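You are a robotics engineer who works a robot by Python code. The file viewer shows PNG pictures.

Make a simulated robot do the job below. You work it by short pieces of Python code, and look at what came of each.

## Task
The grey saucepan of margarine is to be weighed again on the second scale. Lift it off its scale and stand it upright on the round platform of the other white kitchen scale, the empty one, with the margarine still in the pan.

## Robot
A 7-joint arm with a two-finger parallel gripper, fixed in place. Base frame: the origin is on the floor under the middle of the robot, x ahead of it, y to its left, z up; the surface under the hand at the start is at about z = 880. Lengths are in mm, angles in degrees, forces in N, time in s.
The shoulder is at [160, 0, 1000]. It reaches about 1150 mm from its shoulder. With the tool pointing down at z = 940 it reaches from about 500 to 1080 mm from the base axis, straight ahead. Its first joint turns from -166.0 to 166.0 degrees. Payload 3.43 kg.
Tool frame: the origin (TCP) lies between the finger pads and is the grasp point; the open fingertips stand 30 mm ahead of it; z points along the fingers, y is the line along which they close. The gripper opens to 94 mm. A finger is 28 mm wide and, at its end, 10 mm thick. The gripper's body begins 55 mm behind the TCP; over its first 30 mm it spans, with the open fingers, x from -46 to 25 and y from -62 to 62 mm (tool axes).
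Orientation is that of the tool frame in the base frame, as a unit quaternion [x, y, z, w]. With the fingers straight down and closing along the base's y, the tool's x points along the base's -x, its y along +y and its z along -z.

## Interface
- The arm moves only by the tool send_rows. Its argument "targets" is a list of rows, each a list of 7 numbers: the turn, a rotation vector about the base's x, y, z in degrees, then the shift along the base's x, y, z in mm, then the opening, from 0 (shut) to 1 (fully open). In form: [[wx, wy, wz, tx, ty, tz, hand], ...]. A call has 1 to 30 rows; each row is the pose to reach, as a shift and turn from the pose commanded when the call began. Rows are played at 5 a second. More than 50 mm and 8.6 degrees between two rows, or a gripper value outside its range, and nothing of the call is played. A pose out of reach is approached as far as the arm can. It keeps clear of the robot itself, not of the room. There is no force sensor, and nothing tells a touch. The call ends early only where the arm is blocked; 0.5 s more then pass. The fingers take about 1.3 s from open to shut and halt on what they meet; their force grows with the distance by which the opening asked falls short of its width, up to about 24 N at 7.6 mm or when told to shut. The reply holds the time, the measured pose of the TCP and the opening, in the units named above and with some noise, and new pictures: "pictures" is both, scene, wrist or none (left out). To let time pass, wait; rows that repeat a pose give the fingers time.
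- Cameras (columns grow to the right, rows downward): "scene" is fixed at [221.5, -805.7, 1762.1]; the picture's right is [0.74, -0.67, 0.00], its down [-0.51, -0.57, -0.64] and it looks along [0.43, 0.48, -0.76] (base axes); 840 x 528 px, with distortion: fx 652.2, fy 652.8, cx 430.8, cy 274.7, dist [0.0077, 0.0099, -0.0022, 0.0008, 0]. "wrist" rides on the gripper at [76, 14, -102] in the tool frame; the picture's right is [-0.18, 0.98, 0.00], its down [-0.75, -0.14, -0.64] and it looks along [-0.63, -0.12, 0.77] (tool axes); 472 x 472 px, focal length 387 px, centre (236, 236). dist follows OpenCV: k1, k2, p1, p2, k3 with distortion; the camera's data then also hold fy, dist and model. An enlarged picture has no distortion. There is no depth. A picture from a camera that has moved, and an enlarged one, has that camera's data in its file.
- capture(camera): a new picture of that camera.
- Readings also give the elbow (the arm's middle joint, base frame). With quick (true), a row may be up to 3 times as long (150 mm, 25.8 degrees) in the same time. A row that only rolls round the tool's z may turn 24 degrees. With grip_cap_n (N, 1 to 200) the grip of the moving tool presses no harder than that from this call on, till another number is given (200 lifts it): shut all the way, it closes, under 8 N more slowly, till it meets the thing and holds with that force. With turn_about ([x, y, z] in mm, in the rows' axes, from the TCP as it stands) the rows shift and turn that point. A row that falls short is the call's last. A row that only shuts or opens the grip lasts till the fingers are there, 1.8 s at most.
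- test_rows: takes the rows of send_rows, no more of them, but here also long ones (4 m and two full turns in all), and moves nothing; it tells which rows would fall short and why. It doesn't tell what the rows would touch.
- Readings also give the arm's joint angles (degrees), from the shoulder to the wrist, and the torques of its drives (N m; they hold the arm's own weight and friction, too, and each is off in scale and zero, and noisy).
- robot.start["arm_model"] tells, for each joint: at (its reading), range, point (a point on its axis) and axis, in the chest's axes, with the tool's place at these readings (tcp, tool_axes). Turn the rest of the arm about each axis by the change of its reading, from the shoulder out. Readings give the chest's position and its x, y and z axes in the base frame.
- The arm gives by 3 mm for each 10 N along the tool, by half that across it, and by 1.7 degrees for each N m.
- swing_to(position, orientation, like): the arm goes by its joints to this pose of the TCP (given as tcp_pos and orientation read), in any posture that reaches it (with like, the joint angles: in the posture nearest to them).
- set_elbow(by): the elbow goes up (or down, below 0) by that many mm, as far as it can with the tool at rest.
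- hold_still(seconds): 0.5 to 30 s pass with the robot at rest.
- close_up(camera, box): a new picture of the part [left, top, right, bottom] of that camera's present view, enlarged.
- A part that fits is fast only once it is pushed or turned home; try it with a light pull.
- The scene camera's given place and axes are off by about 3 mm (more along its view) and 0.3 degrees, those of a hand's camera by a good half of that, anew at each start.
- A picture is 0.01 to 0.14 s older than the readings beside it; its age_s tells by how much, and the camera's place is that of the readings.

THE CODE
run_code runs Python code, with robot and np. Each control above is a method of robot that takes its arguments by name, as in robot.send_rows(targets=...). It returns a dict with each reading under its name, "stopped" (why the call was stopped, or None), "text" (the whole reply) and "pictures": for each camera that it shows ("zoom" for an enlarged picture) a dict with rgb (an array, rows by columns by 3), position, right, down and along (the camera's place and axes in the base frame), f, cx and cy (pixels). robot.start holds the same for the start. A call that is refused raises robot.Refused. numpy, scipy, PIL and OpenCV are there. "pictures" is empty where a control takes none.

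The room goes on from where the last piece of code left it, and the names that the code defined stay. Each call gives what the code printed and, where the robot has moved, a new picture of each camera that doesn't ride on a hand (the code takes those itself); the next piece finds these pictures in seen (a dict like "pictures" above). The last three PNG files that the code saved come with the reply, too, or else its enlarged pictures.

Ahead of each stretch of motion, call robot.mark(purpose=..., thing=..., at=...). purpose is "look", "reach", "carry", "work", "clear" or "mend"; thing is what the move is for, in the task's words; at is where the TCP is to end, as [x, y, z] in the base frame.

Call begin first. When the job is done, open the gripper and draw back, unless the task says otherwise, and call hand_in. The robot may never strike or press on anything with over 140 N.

Request:
begin()

```text
The code runs in /workdir/runs/start0.
clock: 0.0
tcp_pos: [671.9, 43.7, 1168.2]
orientation: [-0.001, 1.0, 0.0, 0.0]
finger_gap: 94.1
joint angles: [-3.1, 4.9, 2.1, 106.1, -0.2, 69.0, 5.2]
joint torques: [0.57, -18.37, -1.08, -15.01, 0.02, -0.04, 0.02]
elbow: [244.9, 5.2, 1491.5]
chest position: [160.2, 0.5, 998.8]
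chest axes: [[1.0, 0.0, -0.0005], [0.0, 1.0, 0.0], [0.0005, 0.0, 1.0]]
at 0 s; pictures: scene
```

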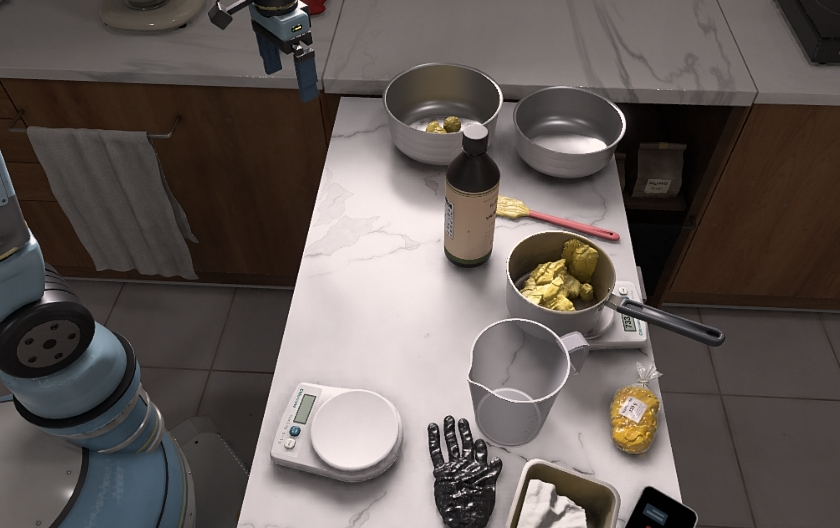

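```python
print(robot.start.keys())
print(robot.start['arm_model'])
for k,v in robot.start['pictures'].items():
    print(k,{a:b for a,b in v.items() if a!='rgb'})
from PIL import Image
r=robot.close_up(camera='scene',box=[480,200,740,380]); z1=r['pictures']['zoom']; Image.fromarray(z1['rgb']).save('z1.png'); print({a:b for a,b in z1.items() if a!='rgb'}, z1['rgb'].shape)
r=robot.close_up(camera='scene',box=[250,360,440,500]); z2=r['pictures']['zoom']; Image.fromarray(z2['rgb']).save('z2.png'); print({a:b for a,b in z2.items() if a!='rgb'}, z2['rgb'].shape)
r=robot.capture(camera='wrist'); w0=r['pictures']['wrist']; Image.fromarray(w0['rgb']).save('w0.png'); print({a:b for a,b in w0.items() if a!='rgb'})
```

```text
dict_keys(['stopped', 'text', 'clock', 'tcp_pos', 'orientation', 'finger_gap', 'joint angles', 'joint torques', 'elbow', 'chest position', 'chest axes', 'pictures', 'arm_model'])
{'at': [-3.07, 4.94, 2.07, 106.08, -0.19, 68.98, 5.21], 'range': [[-164.0, 164.0], [-84.0, 118.0], [-147.0, 147.0], [2.0, 147.0], [-164.0, 164.0], [-115.0, 115.0], [-172.0, 172.0]], 'point': [[-0.4, 0.0, -158.4], [-0.5, 0.0, 1.6], [12.3, 0.7, 150.5], [84.6, 6.1, 494.3], [231.4, 19.3, 483.6], [510.7, 44.8, 376.0], [510.7, 44.8, 306.0]], 'axis': [[0.0005, 0.0, -1.0], [-0.0536, 0.9986, 0.0], [0.0855, 0.0046, 0.9963], [-0.0895, 0.996, 0.0031], [0.9298, 0.0847, -0.3582], [-0.0908, 0.9959, -0.0001], [0.0005, 0.0, -1.0]], 'slides': [False, False, False, False, False, False, False], 'tcp': [510.8, 44.8, 171.0], 'tool_axes': [[-1.0, 0.0001, -0.0005], [0.0001, 1.0, 0.0], [0.0005, 0.0, -1.0]]}
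scene {'position': array([ 221.5, -805.7, 1762.1]), 'right': array([ 0.7419, -0.6705,  0.    ]), 'down': array([-0.5127, -0.5673, -0.6444]), 'along': array([ 0.4321,  0.4781, -0.7647]), 'f': 652.2, 'cx': 430.8, 'cy': 274.7, 'fy': 652.8, 'dist': array([ 0.0077,  0.0099, -0.0022,  0.0008,  0.    ]), 'model': 'radial', 'age_s': 0.045}
wrist {'position': array([ 596.3,   58.2, 1269. ]), 'right': array([1.838e-01, 9.830e-01, 8.000e-04]), 'down': array([ 0.7533, -0.1414,  0.6423]), 'along': array([ 0.6314, -0.1174, -0.7665]), 'f': 386.6, 'cx': 236.0, 'cy': 236.0, 'age_s': 0.031}
{'position': array([ 221.5, -805.7, 1762.1]), 'right': array([ 0.7419, -0.6705,  0.    ]), 'down': array([-0.5127, -0.5673, -0.6444]), 'along': array([ 0.4321,  0.4781, -0.7647]), 'f': 1906.8, 'cx': -102.6, 'cy': 217.8, 'age_s': 0.045} (526, 840, 3)
{'position': array([ 221.5, -805.7, 1762.1]), 'right': array([ 0.7419, -0.6705,  0.    ]), 'down': array([-0.5127, -0.5673, -0.6444]), 'along': array([ 0.4321,  0.4781, -0.7647]), 'f': 2448.0, 'cx': 742.2, 'cy': -320.2, 'age_s': 0.045} (526, 840, 3)
{'position': array([ 596.3,   58.2, 1269. ]), 'right': array([1.838e-01, 9.830e-01, 8.000e-04]), 'down': array([ 0.7533, -0.1414,  0.6423]), 'along': array([ 0.6314, -0.1174, -0.7665]), 'f': 386.6, 'cx': 236.0, 'cy': 236.0, 'age_s': 0.031}
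at 0 s; pictures: z1.png, z2.png, w0.png
```

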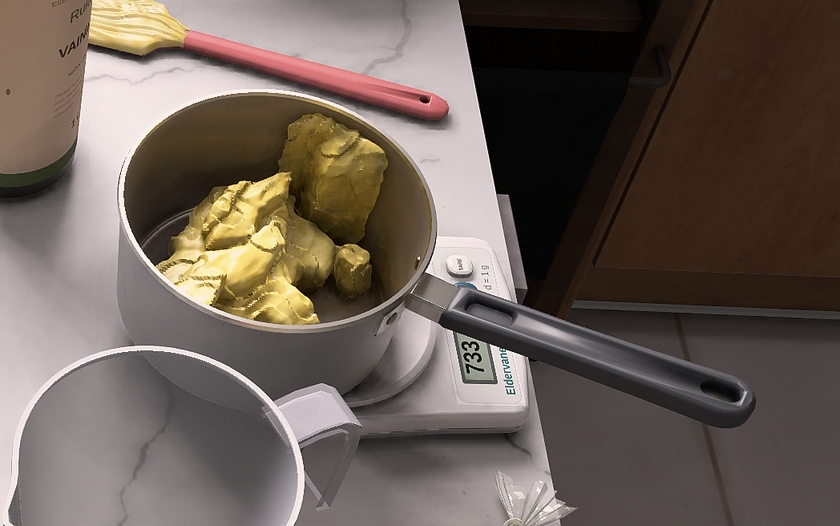

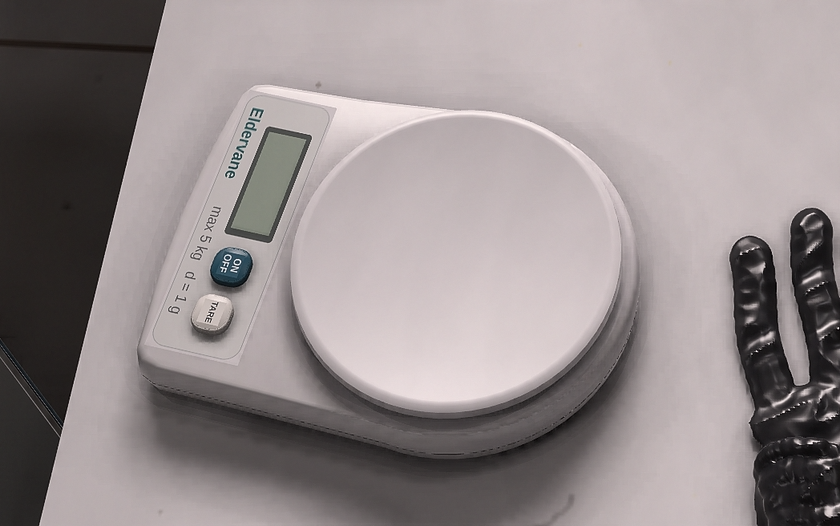

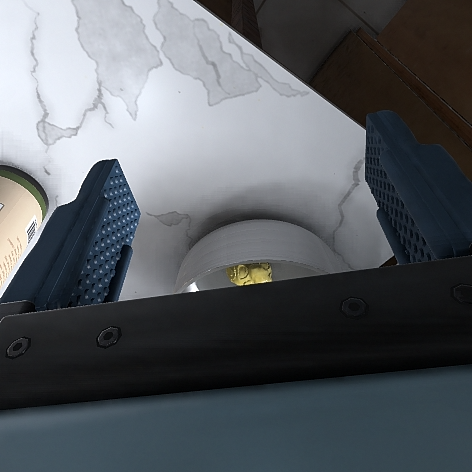

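```python
import cv2
S=robot.start['pictures']['scene']
def ray(c,u,v):
    if 'dist' in c and c.get('dist') is not None:
        K=np.array([[c['f'],0,c['cx']],[0,c.get('fy',c['f']),c['cy']],[0,0,1]])
        x,y=cv2.undistortPoints(np.array([[[u,v]]],float),K,np.array(c['dist']))[0,0]
    else:
        x,y=(u-c['cx'])/c['f'],(v-c['cy'])/c['f']
    d=np.array(c['right'])*x+np.array(c['down'])*y+np.array(c['along'])
    return np.array(c['position']),d/np.linalg.norm(d)
def atz(c,u,v,z):
    p,d=ray(c,u,v); return p+d*(z-p[2])/d[2]
def proj(c,P):
    q=np.array(P,float)-c['position']; x=q@c['right']/(q@c['along']); y=q@c['down']/(q@c['along'])
    if 'dist' in c:
        k1,k2,p1,p2,k3=c['dist']; r2=x*x+y*y; s=1+k1*r2+k2*r2*r2
        x,y=x*s+2*p1*x*y+p2*(r2+2*x*x), y*s+p1*(r2+2*y*y)+2*p2*x*y
    return np.array([x*c['f']+c['cx'],y*c.get('fy',c['f'])+c['cy']])
def circ(P):
    P=np.array(P)[:,:2]; A=np.c_[2*P,np.ones(len(P))]; s=np.linalg.lstsq(A,(P**2).sum(1),rcond=None)[0]
    r=np.sqrt(s[2]+s[0]**2+s[1]**2); return s[:2].round(1),round(r,1),(np.linalg.norm(P-s[:2],axis=1)-r).round(1)
np.set_printoptions(suppress=True,precision=2,linewidth=160)
for z in (900,910,920):
    print('plat',z,circ([atz(z2,u,v,z) for u,v in [(291,260),(465,111),(621,240),(450,413),(340,162),(570,145),(575,360),(335,365)]]))
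for z in (980,1000,1020):
    print('rim',z,circ([atz(z1,u,v,z) for u,v in [(118,190),(260,89),(437,225),(300,333),(160,120),(370,122),(400,302),(170,288)]]))
    print(' handle',atz(z1,455,305,z),atz(z1,750,400,z+20))
print('table edge',[atz(S,u,v,880) for u,v in [(340,97),(238,527),(615,170),(680,500)]])
print('bottle',atz(S,468,250,880),'jug',atz(S,510,415,880),'glove',atz(S,465,480,880))
for n,b in (('a',[590,275,730,363]),('b',[490,215,640,345]),('c',[450,300,610,460])):
    r=robot.close_up(camera='scene',box=b); globals()['z'+n]=r['pictures']['zoom']; Image.fromarray(r['pictures']['zoom']['rgb']).save(f'z{n}.png')
```

```text
plat 900 (array([ 433.7, -407.8]), np.float64(63.1), array([ 0.7, -0.2, -0.2,  0.5,  0.4, -0.3,  0.5, -1.5]))
plat 910 (array([ 431.2, -412.4]), np.float64(62.4), array([ 0.7, -0.2, -0.2,  0.5,  0.4, -0.3,  0.5, -1.4]))
plat 920 (array([ 428.7, -417. ]), np.float64(61.7), array([ 0.7, -0.2, -0.2,  0.4,  0.4, -0.3,  0.5, -1.4]))
rim 980 (array([ 821.7, -447.3]), np.float64(85.6), array([ 0.2,  1. , -0.8,  0.5, -0.6, -0.2,  0.5, -0.6]))
 handle [ 837.6  -553.51  980.  ] [ 880.82 -691.25 1000.  ]
rim 1000 (array([ 806.3, -456.4]), np.float64(83.4), array([ 0.2,  0.9, -0.8,  0.5, -0.6, -0.2,  0.4, -0.5]))
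 handle [ 821.84 -559.96 1000.  ] [ 863.52 -694.25 1020.  ]
rim 1020 (array([ 791. , -465.6]), np.float64(81.2), array([ 0.2,  0.9, -0.7,  0.5, -0.5, -0.2,  0.4, -0.5]))
 handle [ 806.09 -566.41 1020.  ] [ 846.22 -697.26 1040.  ]
table edge [array([921.75, 279.29, 880.  ]), array([ 233.95, -408.26,  880.  ]), array([1185.41, -299.34,  880.  ]), array([ 702.27, -781.8 ,  880.  ])]
bottle [ 809.85 -256.04  880.  ] jug [ 623.72 -537.49  880.  ] glove [ 503.69 -564.69  880.  ]
at 0 s; pictures: za.png, zb.png, zc.png
```

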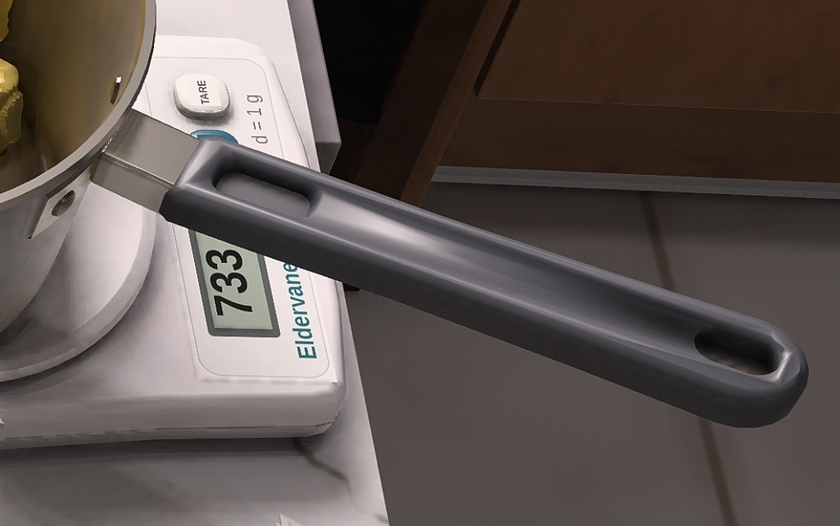

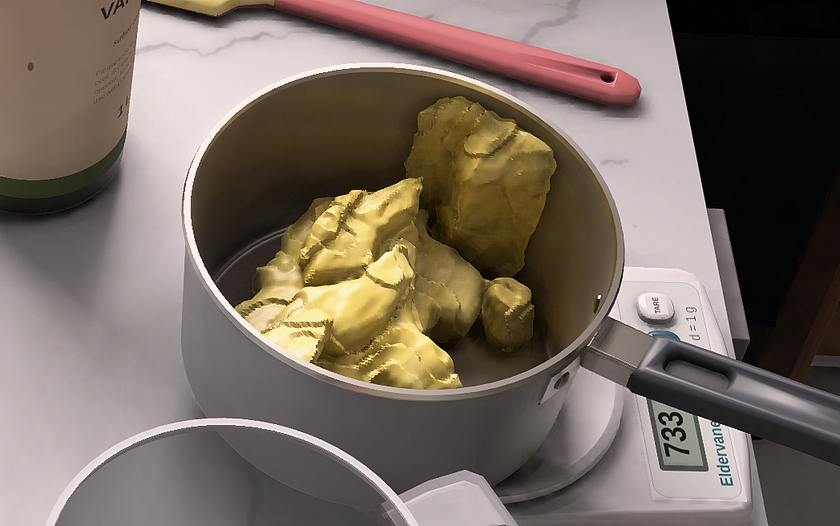

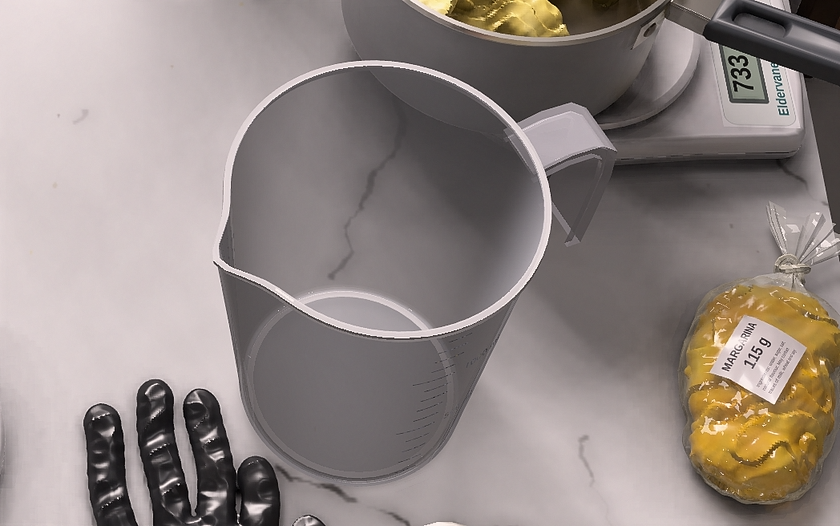

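```python
from scipy.spatial.transform import Rotation as R
r=robot.close_up(camera='wrist',box=[0,140,180,320]); wz=r['pictures']['zoom']; Image.fromarray(wz['rgb']).save('wz.png')
r=robot.close_up(camera='wrist',box=[300,100,472,280]); wz2=r['pictures']['zoom']; Image.fromarray(wz2['rgb']).save('wz2.png')
T0=np.array(robot.start['tcp_pos']); R0=R.from_quat(robot.start['orientation'])
def tool_y(c,u,v,y):
    p,d=ray(c,u,v); p=R0.inv().apply(p-T0); d=R0.inv().apply(d); return p+d*(y-p[1])/d[1]
for uv in [(117,160),(140,213),(108,300),(130,247),(75,300)]: print(uv,tool_y(w0,*uv,-47))
for uv in [(367,115),(365,175),(400,260),(378,212)]: print(uv,tool_y(w0,*uv,47))
for z in (1010,1030,1050):
    print('jug rim',z,circ([atz(zc,u,v,z) for u,v in [(380,63),(551,205),(400,336),(240,135),(500,105),(510,295)]]),'spout',atz(zc,215,260,z),'handle',atz(zc,615,150,z),atz(zc,578,103,z))
print('jug bottom',circ([atz(zc,u,v,884) for u,v in [(345,292),(243,380),(350,478),(452,385),(425,325),(275,450)]]))
for z in (905,915):
    print('src plat',z,circ([atz(za,u,v,z) for u,v in [(157,225),(140,290),(100,335),(50,362),(5,372)]]))
print('lumps',atz(zb,507,320,928),atz(zb,490,270,920),atz(zb,460,100,985),atz(zb,552,155,975))
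print('bottle top',[atz(S,475,131,z) for z in (1080,1100,1120,1140)])
r=robot.close_up(camera='scene',box=[560,280,660,360]); zd=r['pictures']['zoom']; Image.fromarray(zd['rgb']).save('zd.png')
```

```text
(117, 160) [  8.76 -47.    39.28]
(140, 213) [-18.47 -47.    39.31]
(108, 300) [-15.96 -47.   -13.74]
(130, 247) [-19.02 -47.    16.86]
(75, 300) [ -0.27 -47.   -26.97]
(367, 115) [18.32 47.   20.  ]
(365, 175) [-4.59 47.   20.29]
(400, 260) [ -9.04  47.   -19.59]
(378, 212) [-8.5  47.    3.03]
jug rim 1010 (array([ 637.1, -527.7]), np.float64(66.6), array([-0.7,  0. ,  0.6,  0.1,  0.9, -0.9])) spout [ 560.96 -502.85 1010.  ] handle [ 722.9  -577.38 1010.  ] [ 730.11 -551.43 1010.  ]
jug rim 1030 (array([ 626.1, -535.1]), np.float64(64.8), array([-0.7,  0. ,  0.5,  0.1,  0.8, -0.8])) spout [ 551.93 -510.9  1030.  ] handle [ 709.57 -583.45 1030.  ] [ 716.58 -558.19 1030.  ]
jug rim 1050 (array([ 615. , -542.5]), np.float64(63.1), array([-0.6,  0. ,  0.5,  0.1,  0.8, -0.8])) spout [ 542.91 -518.95 1050.  ] handle [ 696.24 -589.52 1050.  ] [ 703.06 -564.95 1050.  ]
jug bottom (array([ 617.9, -538.1]), np.float64(47.3), array([-0.6,  0. , -0.7, -0. ,  0.7,  0.7]))
src plat 905 (array([ 838.7, -486.1]), np.float64(59.8), array([ 0. , -0.1, -0. ,  0.2, -0.1]))
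src plat 915 (array([ 831.5, -489.8]), np.float64(59.1), array([ 0. , -0.1, -0. ,  0.1, -0.1]))
lumps [ 853.17 -485.24  928.  ] [ 874.69 -460.62  920.  ] [ 884.68 -422.18  985.  ] [ 897.15 -461.5   975.  ]
bottle top [array([ 872.69, -195.58, 1080.  ]), array([ 853.6 , -213.47, 1100.  ]), array([ 834.51, -231.36, 1120.  ]), array([ 815.41, -249.25, 1140.  ])]
at 0 s; pictures: wz.png, wz2.png, zd.png
```

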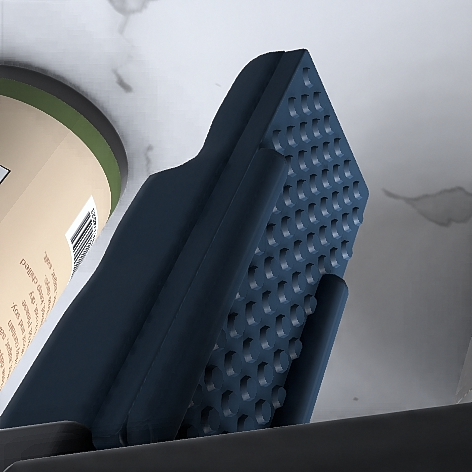

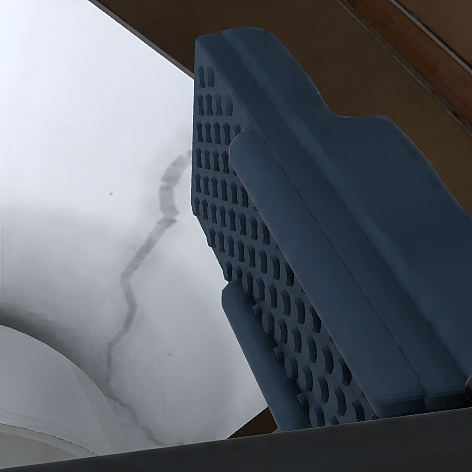

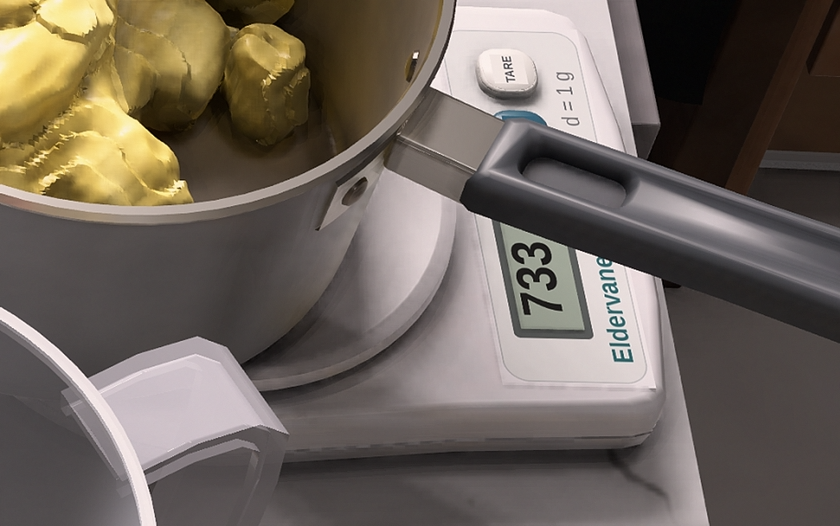

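```python
pts=[atz(zd,u,v,914) for u,v in [(245,362),(280,338),(310,308)]]+[atz(zc,u,v,914) for u,v in [(362,62),(400,97),(440,118),(490,130)]]
print('bottom',circ(pts))
print('src plat',circ([atz(zd,u,v,910) for u,v in [(453,205),(447,250),(420,300),(370,350),(310,375),(260,382)]]))
print('bracket',[atz(zd,u,v,z) for u,v,z in [(338,183,985),(320,228,968),(400,135,990),(432,88,990),(412,66,975),(354,192,975)]])
def pose():
    r=robot.capture(camera='scene'); return r
cmdP=T0.copy(); cmdR=R.from_quat([0,1,0,0])
Rdown=R.from_quat([0,1,0,0])
def rows_for(Ps,Rs,hs):
    return [list((Rr*cmdR.inv()).as_rotvec(degrees=True))+list(np.array(P)-cmdP)+[float(h)] for P,Rr,h in zip(Ps,Rs,hs)]
def send(Ps,Rs,hs,**kw):
    global cmdP,cmdR
    rows=[[float(x) for x in row] for row in rows_for(Ps,Rs,hs)]
    r=robot.send_rows(targets=rows,**kw)
    cmdP=np.array(Ps[-1],float); cmdR=Rs[-1]
    print(r['text']); return r
def sm(t): return t*t*(3-2*t)
def bez(C,t):
    C=[np.array(c,float) for c in C]
    while len(C)>1: C=[a*(1-t)+b*t for a,b in zip(C[:-1],C[1:])]
    return C[0]
H=np.array([783,-537,1105.]); N=22
ts=[sm((i+1)/N) for i in range(N)]
Ps=[bez([T0,[690,-200,1185],[745,-480,1185],H],t) for t in ts]
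Rs=[R.from_euler('z',-17*t,degrees=True)*Rdown for t in ts]
hs=[1-(1-0.30)*t for t in ts]
print(np.array(Ps)); print(np.linalg.norm(np.diff(np.array([T0]+Ps),axis=0),axis=1).max())
print(robot.test_rows(targets=[[float(x) for x in row] for row in rows_for(Ps,Rs,hs)])['text'])
```

```text
bottom (array([ 812.7, -451.1]), np.float64(79.2), array([ 0.7,  0.1, -0.5,  0.1, -0. , -0. , -0.4]))
src plat (array([ 833.3, -482.7]), np.float64(63.5), array([ 0.2, -0. , -0.6,  0.4,  0.3, -0.3]))
bracket [array([ 801.74, -534.8 ,  985.  ]), array([ 801.07, -534.3 ,  968.  ]), array([ 819.35, -537.35,  990.  ]), array([ 835.73, -533.74,  990.  ]), array([ 849.48, -521.19,  975.  ]), array([ 809.88, -535.42,  975.  ])]
[[ 672.23   39.3  1168.5 ]
 [ 673.22   26.62 1169.35]
 [ 674.93    6.38 1170.62]
 [ 677.44  -20.67 1172.17]
 [ 680.83  -53.72 1173.81]
 [ 685.18  -91.83 1175.34]
 [ 690.49 -133.93 1176.51]
 [ 696.75 -178.81 1177.08]
 [ 703.86 -225.15 1176.81]
 [ 711.67 -271.56 1175.47]
 [ 719.99 -316.66 1172.9 ]
 [ 728.58 -359.18 1168.99]
 [ 737.2  -397.99 1163.71]
 [ 745.6  -432.23 1157.17]
 [ 753.54 -461.33 1149.55]
 [ 760.82 -485.06 1141.2 ]
 [ 767.25 -503.54 1132.55]
 [ 772.71 -517.19 1124.14]
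 [ 777.09 -526.64 1116.56]
 [ 780.32 -532.66 1110.46]
 [ 782.31 -535.95 1106.43]
 [ 783.   -537.   1105.  ]]
47.07999828552826
every row is in reach
at 0 s; pictures: scene
```

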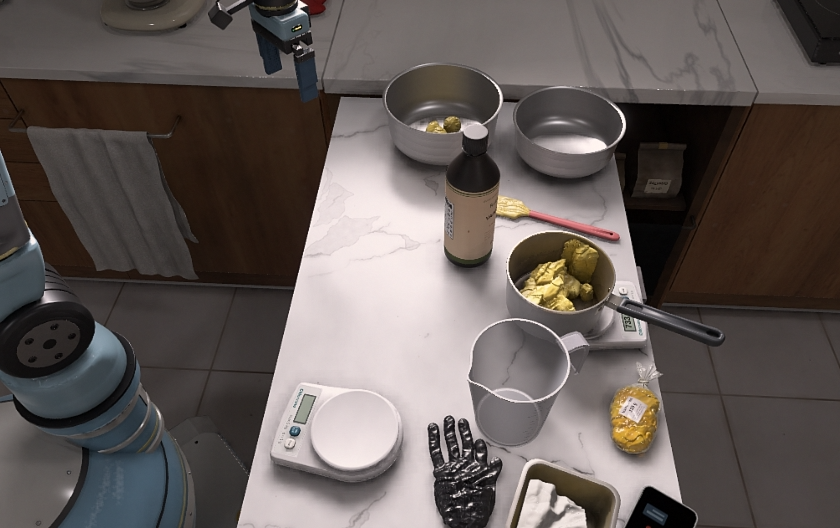

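```python
H=np.array([782,-529,1095.]); N=22
ts=[sm((i+1)/N) for i in range(N)]
Ps=[bez([T0,[690,-200,1190],[750,-480,1190],H],t) for t in ts]
Rs=[R.from_euler('z',-22*t,degrees=True)*Rdown for t in ts]
hs=[1-(1-0.30)*t for t in ts]
robot.mark(purpose='reach',thing='grey saucepan of margarine',at=[782,-529,972])
r=send(Ps,Rs,hs,pictures='both')
w1=r['pictures']['wrist']; r1=r
Image.fromarray(w1['rgb']).resize((944,944),Image.LANCZOS).save('w1.png')
print({a:b for a,b in w1.items() if a!='rgb'})
```

```text
clock: 5.8
tcp_pos: [782.0, -527.6, 1096.4]
orientation: [0.191, 0.982, -0.001, -0.001]
finger_gap: 29.0
joint angles: [33.5, 43.8, -14.6, 56.4, 10.1, 81.0, -23.6]
joint torques: [0.86, -38.8, -3.64, -14.84, -0.06, 0.05, 0.01]
elbow: [466.1, -215.0, 1333.9]
joints allow a turn about the tool's z of: [210.0, -160.0]
chest position: [160.3, 0.5, 998.8]
chest axes: [[1.0, 0.0, -0.0006], [0.0, 1.0, 0.0], [0.0006, 0.0, 1.0]]
{'position': array([ 716.6, -487.5, 1198.4]), 'right': array([ 0.54,  0.84, -0.  ]), 'down': array([ 0.65, -0.41,  0.64]), 'along': array([ 0.54, -0.35, -0.77]), 'f': 386.6, 'cx': 236.0, 'cy': 236.0, 'age_s': 0.051}
at 6 s; pictures: scene, w1.png
```

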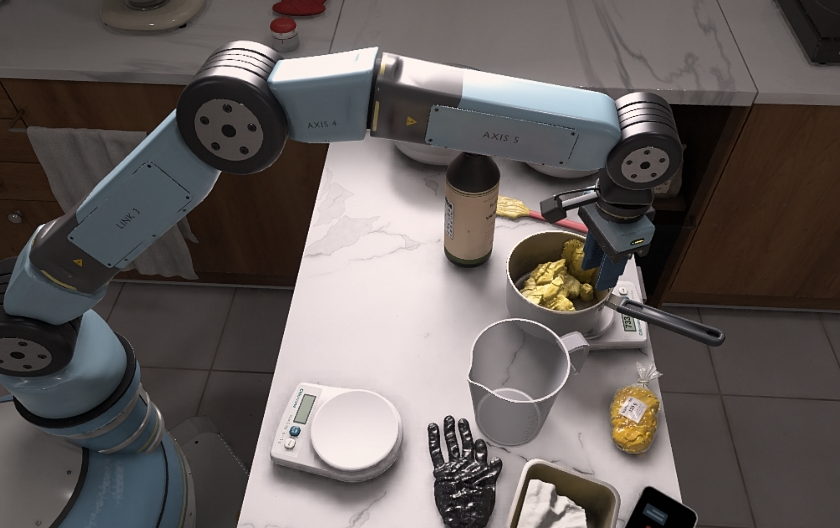

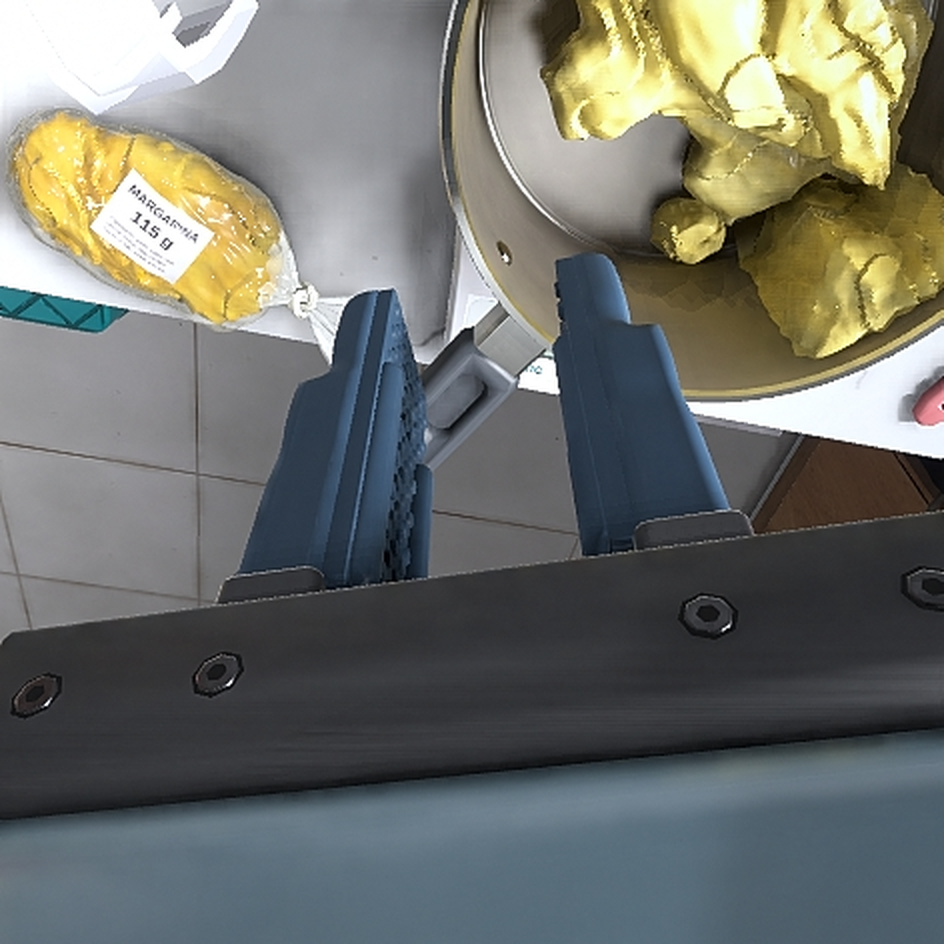

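```python
r=robot.close_up(camera='wrist',box=[190,0,370,180]); w1z=r['pictures']['zoom']; Image.fromarray(w1z['rgb']).resize((944,944),Image.LANCZOS).save('w1z.png')
def tri(*obs):
    A=np.zeros((3,3)); b=np.zeros(3); rs=[]
    for c,u,v in obs:
        p,d=ray(c,u,v); M=np.eye(3)-np.outer(d,d); A+=M; b+=M@p; rs.append((M,p))
    X=np.linalg.solve(A,b); return X,[round(float(np.linalg.norm(M@(X-p))),1) for M,p in rs]
wp=[(450,20),(440,130),(455,215),(490,285),(530,328),(740,401),(850,381),(930,337)]
sp=[(118,190),(260,89),(437,225),(300,333),(160,120),(370,122),(400,302),(170,288)]
for z in (980,990,1000,1010):
    print(z,'wrist',circ([atz(w1,u/2,v/2,z) for u,v in wp]),'scene',circ([atz(z1,u,v,z) for u,v in sp])[:2])
print('neck corner',tri((w1,473/2,330/2),(zd,470,178)))
print('neck corner2',tri((w1,502/2,305/2),(zd,400,135)))
print('small lump',tri((w1,690/2,230/2),(zb,507,310)))
print('lump tip',tri((w1,572/2,135/2),(zb,458,380)))
print('jug handle',tri((w1,98/2,110/2),(zc,615,150)))
for z in (920,935,950): print(z,[atz(w1,u/2,v/2,z) for u,v in [(542,72),(562,135),(610,138)]])
T1=np.array(r1['tcp_pos']); R1=R.from_quat(r1['orientation'])
def tool_z(c,T,Rr,u,v,z):
    p,d=ray(c,u,v); p=Rr.inv().apply(p-T); d=Rr.inv().apply(d); return p+d*(z-p[2])/d[2]
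print('tips',tool_z(w1,T1,R1,394/2,290/2,30),tool_z(w1,T1,R1,556/2,261/2,30))
r=robot.close_up(camera='scene',box=[520,170,700,320]); ze=r['pictures']['zoom']; Image.fromarray(ze['rgb']).save('ze.png')
```

```text
980 wrist (array([ 811. , -449.1]), np.float64(92.5), array([-0.3,  0.3,  0.6,  0.2, -0.9, -0.3,  1.3, -0.8])) scene (array([ 821.7, -447.3]), np.float64(85.6))
990 wrist (array([ 806.7, -450.9]), np.float64(88.2), array([-0.3,  0.3,  0.5,  0.2, -0.9, -0.3,  1.2, -0.7])) scene (array([ 814. , -451.8]), np.float64(84.5))
1000 wrist (array([ 802.3, -452.6]), np.float64(84.0), array([-0.3,  0.3,  0.5,  0.1, -0.8, -0.3,  1.2, -0.7])) scene (array([ 806.3, -456.4]), np.float64(83.4))
1010 wrist (array([ 798. , -454.4]), np.float64(79.8), array([-0.3,  0.2,  0.5,  0.1, -0.8, -0.3,  1.1, -0.7])) scene (array([ 798.6, -461. ]), np.float64(82.3))
neck corner (array([ 819.77, -554.  ,  987.12]), [3.2, 3.2])
neck corner2 (array([ 811.85, -539.11,  996.56]), [2.1, 2.1])
small lump (array([ 851.29, -483.49,  933.57]), [1.6, 1.6])
lump tip (array([ 792.36, -502.11,  958.07]), [1.4, 1.4])
jug handle (array([ 712.94, -580.71, 1023.16]), [1.3, 1.3])
920 [array([ 780.29, -502.26,  920.  ]), array([ 801.19, -506.2 ,  920.  ]), array([ 811.  , -492.77,  920.  ])]
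935 [array([ 776.86, -501.46,  935.  ]), array([ 796.63, -505.19,  935.  ]), array([ 805.92, -492.49,  935.  ])]
950 [array([ 773.43, -500.67,  950.  ]), array([ 792.07, -504.18,  950.  ]), array([ 800.83, -492.21,  950.  ])]
tips [ 13.56 -14.26  30.  ] [13.61 15.99 30.  ]
at 6 s; pictures: w1z.png, ze.png
```

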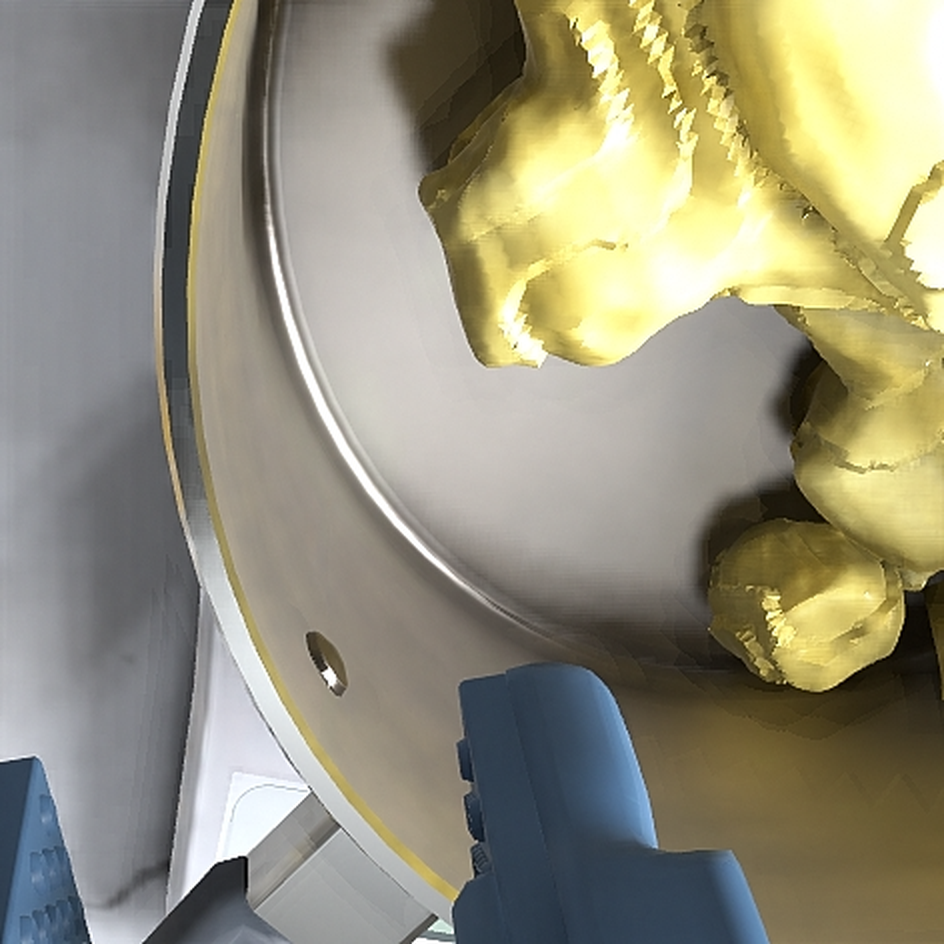

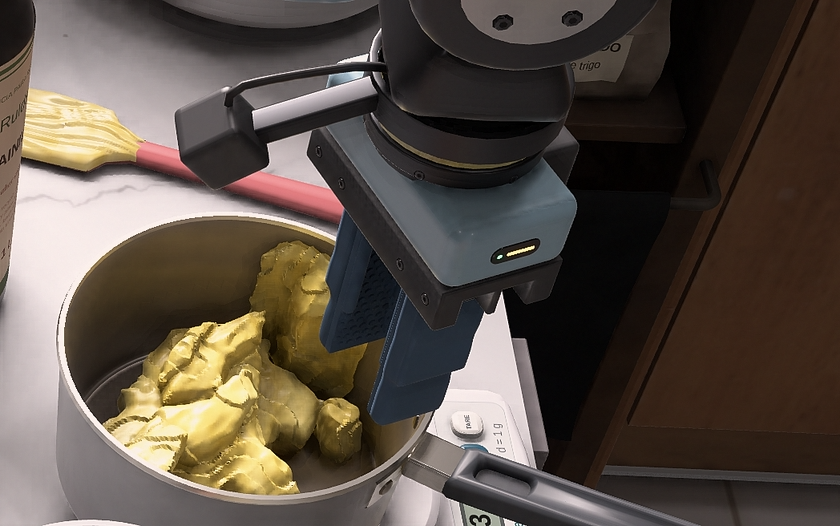

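```python
outer=[(193,0),(163,150),(155,300),(168,460),(198,580),(255,700),(310,790),(380,870)]
inner=[(230,0),(198,150),(190,300),(202,460),(232,580),(283,700),(342,790),(420,870)]
for z in (998,1001,1004):
    Po=np.array([atz(w1z,u/2,v/2,z) for u,v in outer]+[atz(w1,u/2,v/2,z) for u,v in wp[5:]])
    c,rad,e=circ(Po); Pi=np.array([atz(w1z,u/2,v/2,z) for u,v in inner])
    print(z,c,rad,e,'inner r',np.linalg.norm(Pi[:,:2]-c,axis=1), 'az',np.degrees(np.arctan2(*(Pi[:,:2]-c).T[::-1])))
# inner floor fillet
fl=[(272,0),(263,150),(280,300),(335,430),(410,530),(490,603)]
for z in (912,918,924):
    P=np.array([atz(w1z,u/2,v/2,z) for u,v in fl]); print('fillet',z,circ(P),np.linalg.norm(P[:,:2]-[802,-453],axis=1))
# silhouette
cs=np.array([805.6,-456.8])
for uv in [(60,350),(57,400),(57,440),(59,480)]:
    p,d=ray(ze,*uv); t=((cs-p[:2])@d[:2])/(d[:2]@d[:2]); X=p+t*d; print(uv,X,np.linalg.norm(X[:2]-cs))
for uv in [(182,230),(183,270),(182,310),(181,350),(186,380)]:
    p,d=ray(zb,*uv); t=((cs-p[:2])@d[:2])/(d[:2]@d[:2]); X=p+t*d; print(uv,X,np.linalg.norm(X[:2]-cs))
for q in ([14,-24.5,30],[-14,-24.5,30],[14,14.5,30],[25,-62,-55]): print(q,proj(ze,T1+R1.apply(q)))
for z in (980,985,990): 
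    X=atz(w1z,327/2,662/2,z); print('rivet',X,np.linalg.norm(X[:2]-[802,-453]),np.degrees(np.arctan2(X[1]+453,X[0]-802)))
```

```text
998 [ 803.7 -453.6] 84.3 [-0.1 -0.  -0.1  0.1  0.2 -0.2  0.1  0.1 -0.9  1.1 -0.4] inner r [81.22 81.27 81.04 81.24 81.32 81.53 81.6  81.35] az [-140.87 -132.5  -123.62 -113.23 -104.53  -94.66  -86.01  -76.62]
1001 [ 802.4 -454.2] 83.1 [-0.1 -0.  -0.1  0.1  0.2 -0.2  0.1  0.1 -0.9  1.1 -0.4] inner r [79.95 79.99 79.75 79.94 80.01 80.22 80.29 80.04] az [-140.93 -132.54 -123.66 -113.26 -104.55  -94.67  -86.    -76.61]
1004 [ 801.1 -454.7] 81.8 [-0.1 -0.  -0.1  0.1  0.2 -0.2  0.1  0.1 -0.8  1.1 -0.4] inner r [78.74 78.78 78.55 78.73 78.81 79.   79.07 78.83] az [-140.92 -132.54 -123.66 -113.26 -104.55  -94.67  -86.01  -76.61]
fillet 912 (array([ 804.6, -454.1]), np.float64(74.1), array([ 0. , -0.2,  0.4, -0.1, -0.4,  0.2])) [73.13 73.56 74.8  75.04 75.33 76.37]
fillet 918 (array([ 802.7, -454.8]), np.float64(72.5), array([ 0. , -0.2,  0.4, -0.1, -0.4,  0.2])) [73.33 73.51 74.39 74.22 74.06 74.67]
fillet 924 (array([ 800.9, -455.5]), np.float64(71.0), array([ 0. , -0.2,  0.4, -0.1, -0.3,  0.2])) [73.53 73.49 74.02 73.44 72.84 73.02]
(60, 350) [ 756.01 -392.63  984.48] 81.09337176240344
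(57, 400) [ 757.25 -393.89  949.31] 79.34281279913237
(57, 440) [ 759.05 -395.76  919.92] 76.76960354388386
(59, 480) [ 761.56 -398.4   889.38] 73.14534370334827
(182, 230) [ 755.24 -391.86  979.73] 82.17969624836275
(183, 270) [ 757.02 -393.66  955.46] 79.66592348256113
(182, 310) [ 758.29 -394.97  930.25] 77.8540653416746
(181, 350) [ 759.6  -396.33  904.11] 75.9750130811789
(186, 380) [ 762.23 -399.12  884.12] 72.16752242125746
[14, -24.5, 30] [370.62 429.25]
[-14, -24.5, 30] [433.8  410.08]
[14, 14.5, 30] [322.04 357.55]
[25, -62, -55] [443.25 364.17]
rivet [ 803.11 -532.48  980.  ] 79.4847995768367 -89.1973159783431
rivet [ 801.13 -531.45  985.  ] 78.45209861028567 -90.63329238307925
rivet [ 799.15 -530.42  990.  ] 77.4699712175664 -92.10662359408322
at 6 s; pictures: none, as the robot has not moved
```

```python
def Rtool(yaw,tilt):
    Rz=R.from_euler('z',yaw,degrees=True)
    return Rz*R.from_euler('x',tilt,degrees=True)*Rdown
Rg=Rtool(-22,3.5); G=np.array([772.4,-528.6,977.])
zt=Rg.apply([0,0,1]); print(zt)
N=10; ts=[sm((i+1)/N) for i in range(N)]
Ps=[];Rs=[];hs=[]
for t in ts:
    a=sm(min(1,t/0.45))
    line=G-zt*(1-t)*118
    Ps.append(line+(1-a)*(H-(G-zt*118))); Rs.append(Rtool(-22,3.5*a)); hs.append(0.30+(0.21-0.30)*a)
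print(np.array(Ps))
robot.mark(purpose='reach',thing='grey saucepan of margarine',at=[float(x) for x in G])
r=send(Ps,Rs,hs,pictures='both'); r2=r
w2=r['pictures']['wrist']; Image.fromarray(w2['rgb']).resize((944,944),Image.LANCZOS).save('w2.png')
r=robot.close_up(camera='scene',box=[480,200,740,380]); zf=r['pictures']['zoom']; Image.fromarray(zf['rgb']).save('zf.png')
```

```text
[ 0.02  0.06 -1.  ]
[[ 781.94 -528.88 1091.7 ]
 [ 780.61 -529.16 1082.72]
 [ 776.8  -530.51 1069.46]
 [ 772.15 -532.16 1053.35]
 [ 771.05 -531.94 1035.89]
 [ 771.45 -530.95 1018.46]
 [ 771.82 -530.04 1002.44]
 [ 772.12 -529.29  989.25]
 [ 772.32 -528.79  980.3 ]
 [ 772.4  -528.6   977.  ]]
clock: 8.2
tcp_pos: [770.4, -527.5, 976.8]
orientation: [0.191, 0.981, 0.03, 0.006]
finger_gap: 20.0
joint angles: [35.1, 46.2, -12.3, 67.2, 13.0, 69.0, -26.6]
joint torques: [0.86, -40.16, -3.52, -14.9, 0.02, -0.02, 0.04]
elbow: [468.9, -229.1, 1313.5]
joints allow a turn about the tool's z of: [220.0, -180.0]
chest position: [160.4, 0.5, 998.8]
chest axes: [[1.0, 0.0, -0.0007], [0.0, 1.0, 0.0], [0.0007, 0.0, 1.0]]
at 8 s; pictures: scene, w2.png, zf.png
```

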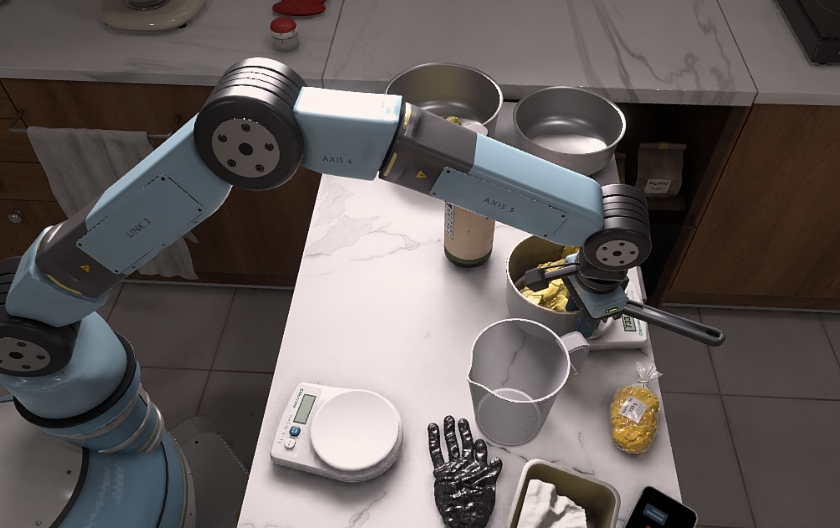

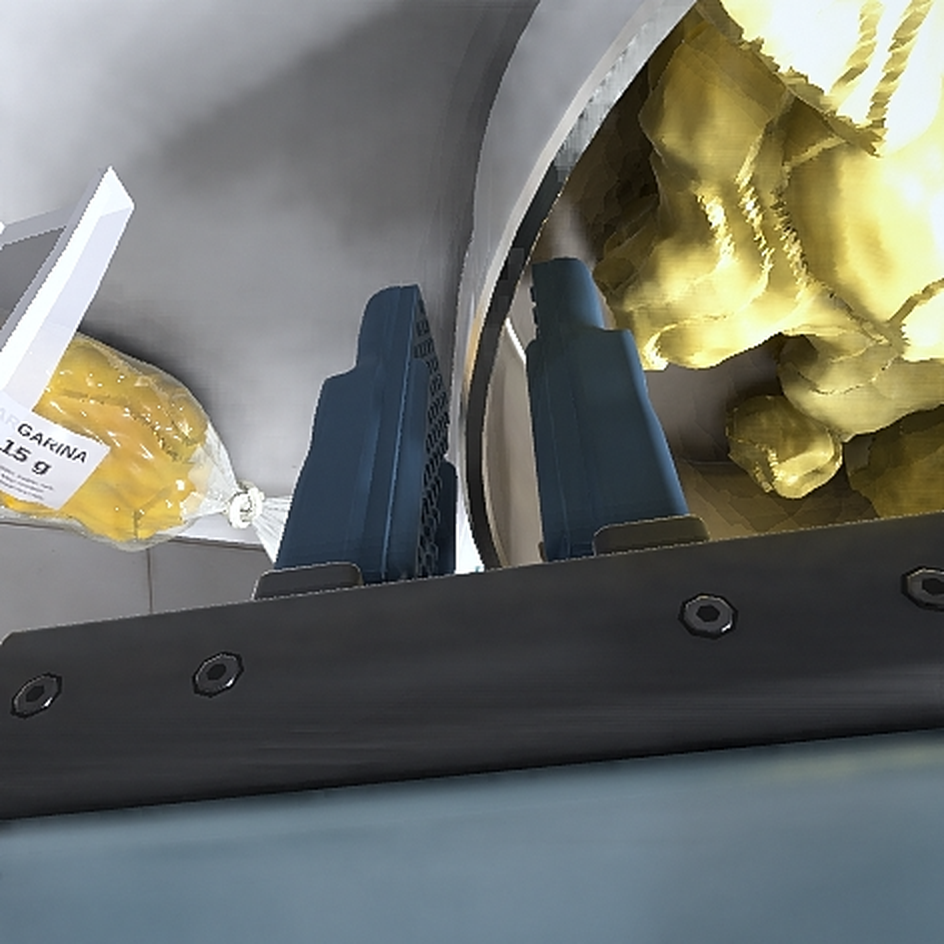

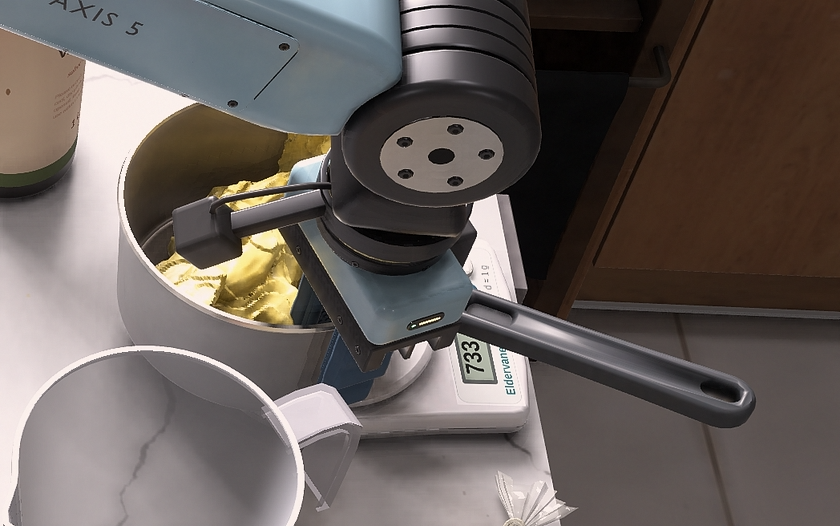

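```python
T2=np.array(r2['tcp_pos']); R2=R.from_quat(r2['orientation'])
rim2=[(665,0),(560,145),(497,270),(468,380),(466,470),(482,565)]
rim2i=[(697,0),(578,160),(517,280),(487,385),(484,470),(500,565)]
for L in (rim2,rim2i):
    P=np.array([atz(w2,u/2,v/2,1001) for u,v in L]); print(circ(P)); print(R2.inv().apply(P-T2))
print('tips',tool_z(w2,T2,R2,417/2,285/2,30),tool_z(w2,T2,R2,532/2,264/2,30))
```

```text
(array([ 798.4, -456.8]), np.float64(77.8), array([-0.1, -0. ,  0.2,  0.1, -0.4,  0.2]))
[[ 60.86  28.33 -22.53]
 [ 50.42  17.72 -23.18]
 [ 38.82   9.49 -23.68]
 [ 25.7    3.78 -24.02]
 [ 12.11   0.91 -24.19]
 [ -6.    -0.2  -24.26]]
(array([ 798.7, -456.2]), np.float64(76.1), array([-0. , -0. ,  0.1,  0.1, -0.3,  0.1]))
[[ 60.3   31.17 -22.35]
 [ 48.62  19.33 -23.08]
 [ 37.19  11.45 -23.56]
 [ 24.49   5.88 -23.89]
 [ 11.56   3.21 -24.05]
 [ -6.65   2.36 -24.1 ]]
tips [13.38 -8.37 30.  ] [13.54 13.15 30.  ]
at 8 s; pictures: none, as the robot has not moved
```

```python
robot.mark(purpose='reach',thing='grey saucepan of margarine',at=[float(x) for x in G])
r=send([G],[Rg],[0.0],pictures='wrist'); r3=r; w3=r['pictures']['wrist']
Image.fromarray(w3['rgb']).resize((944,944),Image.LANCZOS).save('w3.png')
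r=robot.close_up(camera='scene',box=[480,200,740,380]); zg=r['pictures']['zoom']; Image.fromarray(zg['rgb']).save('zg.png')
```

```text
clock: 8.9
tcp_pos: [770.7, -527.6, 976.7]
orientation: [0.193, 0.981, 0.035, 0.006]
finger_gap: 7.3
joint angles: [35.3, 46.4, -12.1, 66.9, 13.4, 69.4, -26.6]
joint torques: [1.83, -39.1, -4.12, -14.6, -0.54, -0.1, -0.05]
elbow: [472.5, -233.4, 1314.1]
joints allow a turn about the tool's z of: [220.0, -180.0]
chest position: [160.4, 0.5, 998.8]
chest axes: [[1.0, 0.0, -0.0007], [0.0, 1.0, 0.0], [0.0007, 0.0, 1.0]]
at 9 s; pictures: scene, w3.png, zg.png
```

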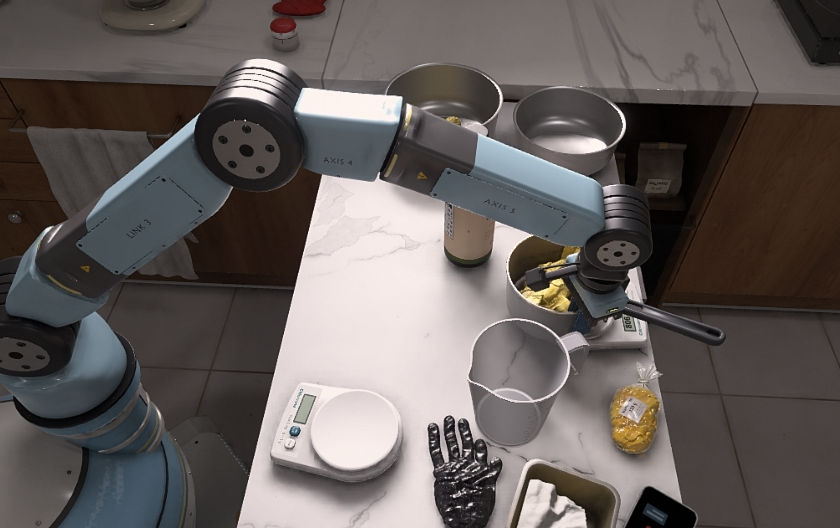

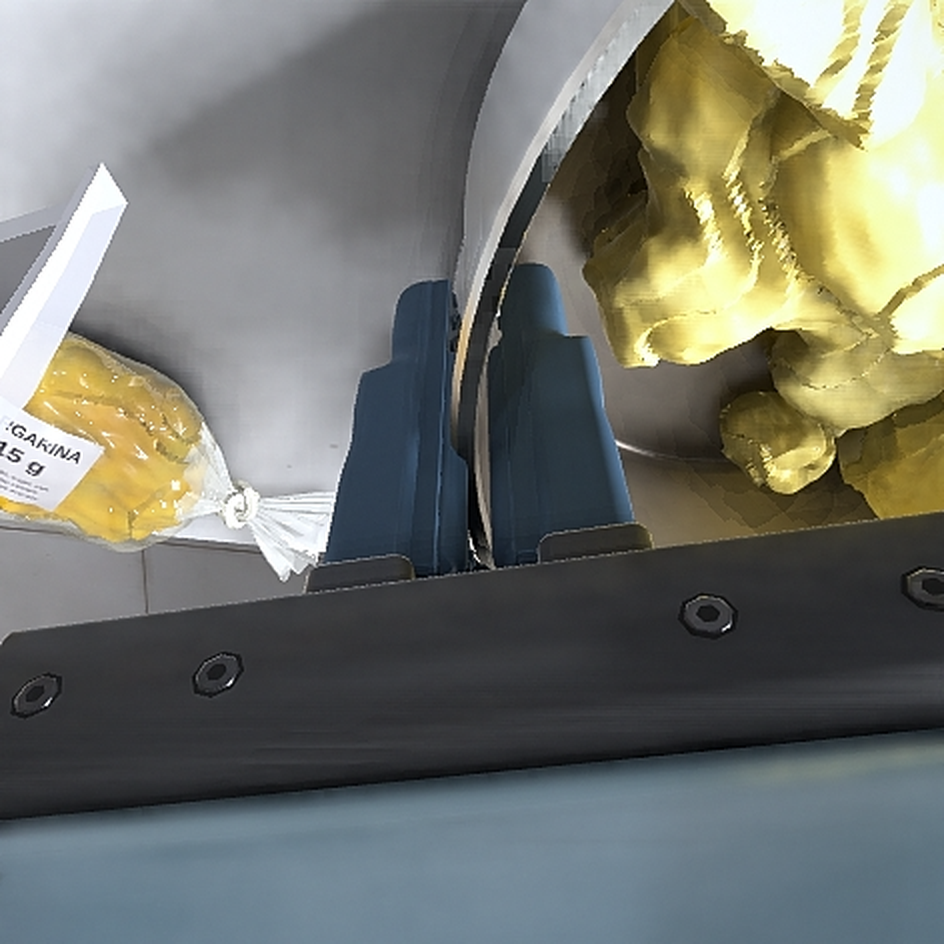

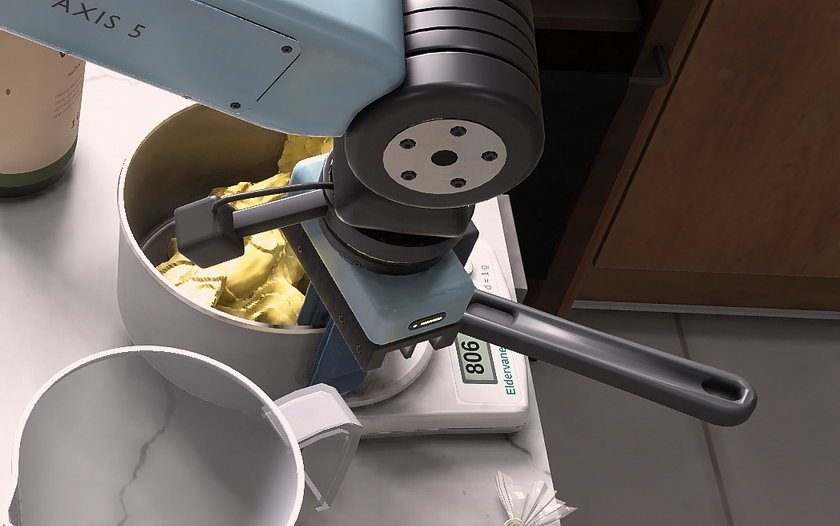

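```python
robot.mark(purpose='carry',thing='grey saucepan of margarine',at=[400,-488,977])
N=6; ts=[sm((i+1)/N) for i in range(N)]
r=send([G+np.array([0,0,40*t]) for t in ts],[Rtool(-22,3.5+2.5*t) for t in ts],[0]*N,pictures='wrist'); r4=r; w4=r['pictures']['wrist']
Image.fromarray(w4['rgb']).resize((944,944),Image.LANCZOS).save('w4.png')
r=robot.close_up(camera='scene',box=[480,200,740,380]); zh=r['pictures']['zoom']; Image.fromarray(zh['rgb']).save('zh.png')
```

```text
clock: 10.5
tcp_pos: [772.0, -527.6, 1017.3]
orientation: [0.192, 0.98, 0.048, 0.009]
finger_gap: 7.3
joint angles: [36.2, 45.3, -11.6, 63.6, 13.8, 74.3, -26.5]
joint torques: [0.75, -45.06, -2.95, -17.79, 0.73, 0.18, -0.01]
elbow: [462.0, -236.0, 1322.6]
joints allow a turn about the tool's z of: [220.0, -170.0]
chest position: [160.6, 0.3, 998.8]
chest axes: [[1.0, 0.0, -0.0009], [0.0, 1.0, 0.0002], [0.0009, -0.0002, 1.0]]
at 10 s; pictures: scene, w4.png, zh.png
```

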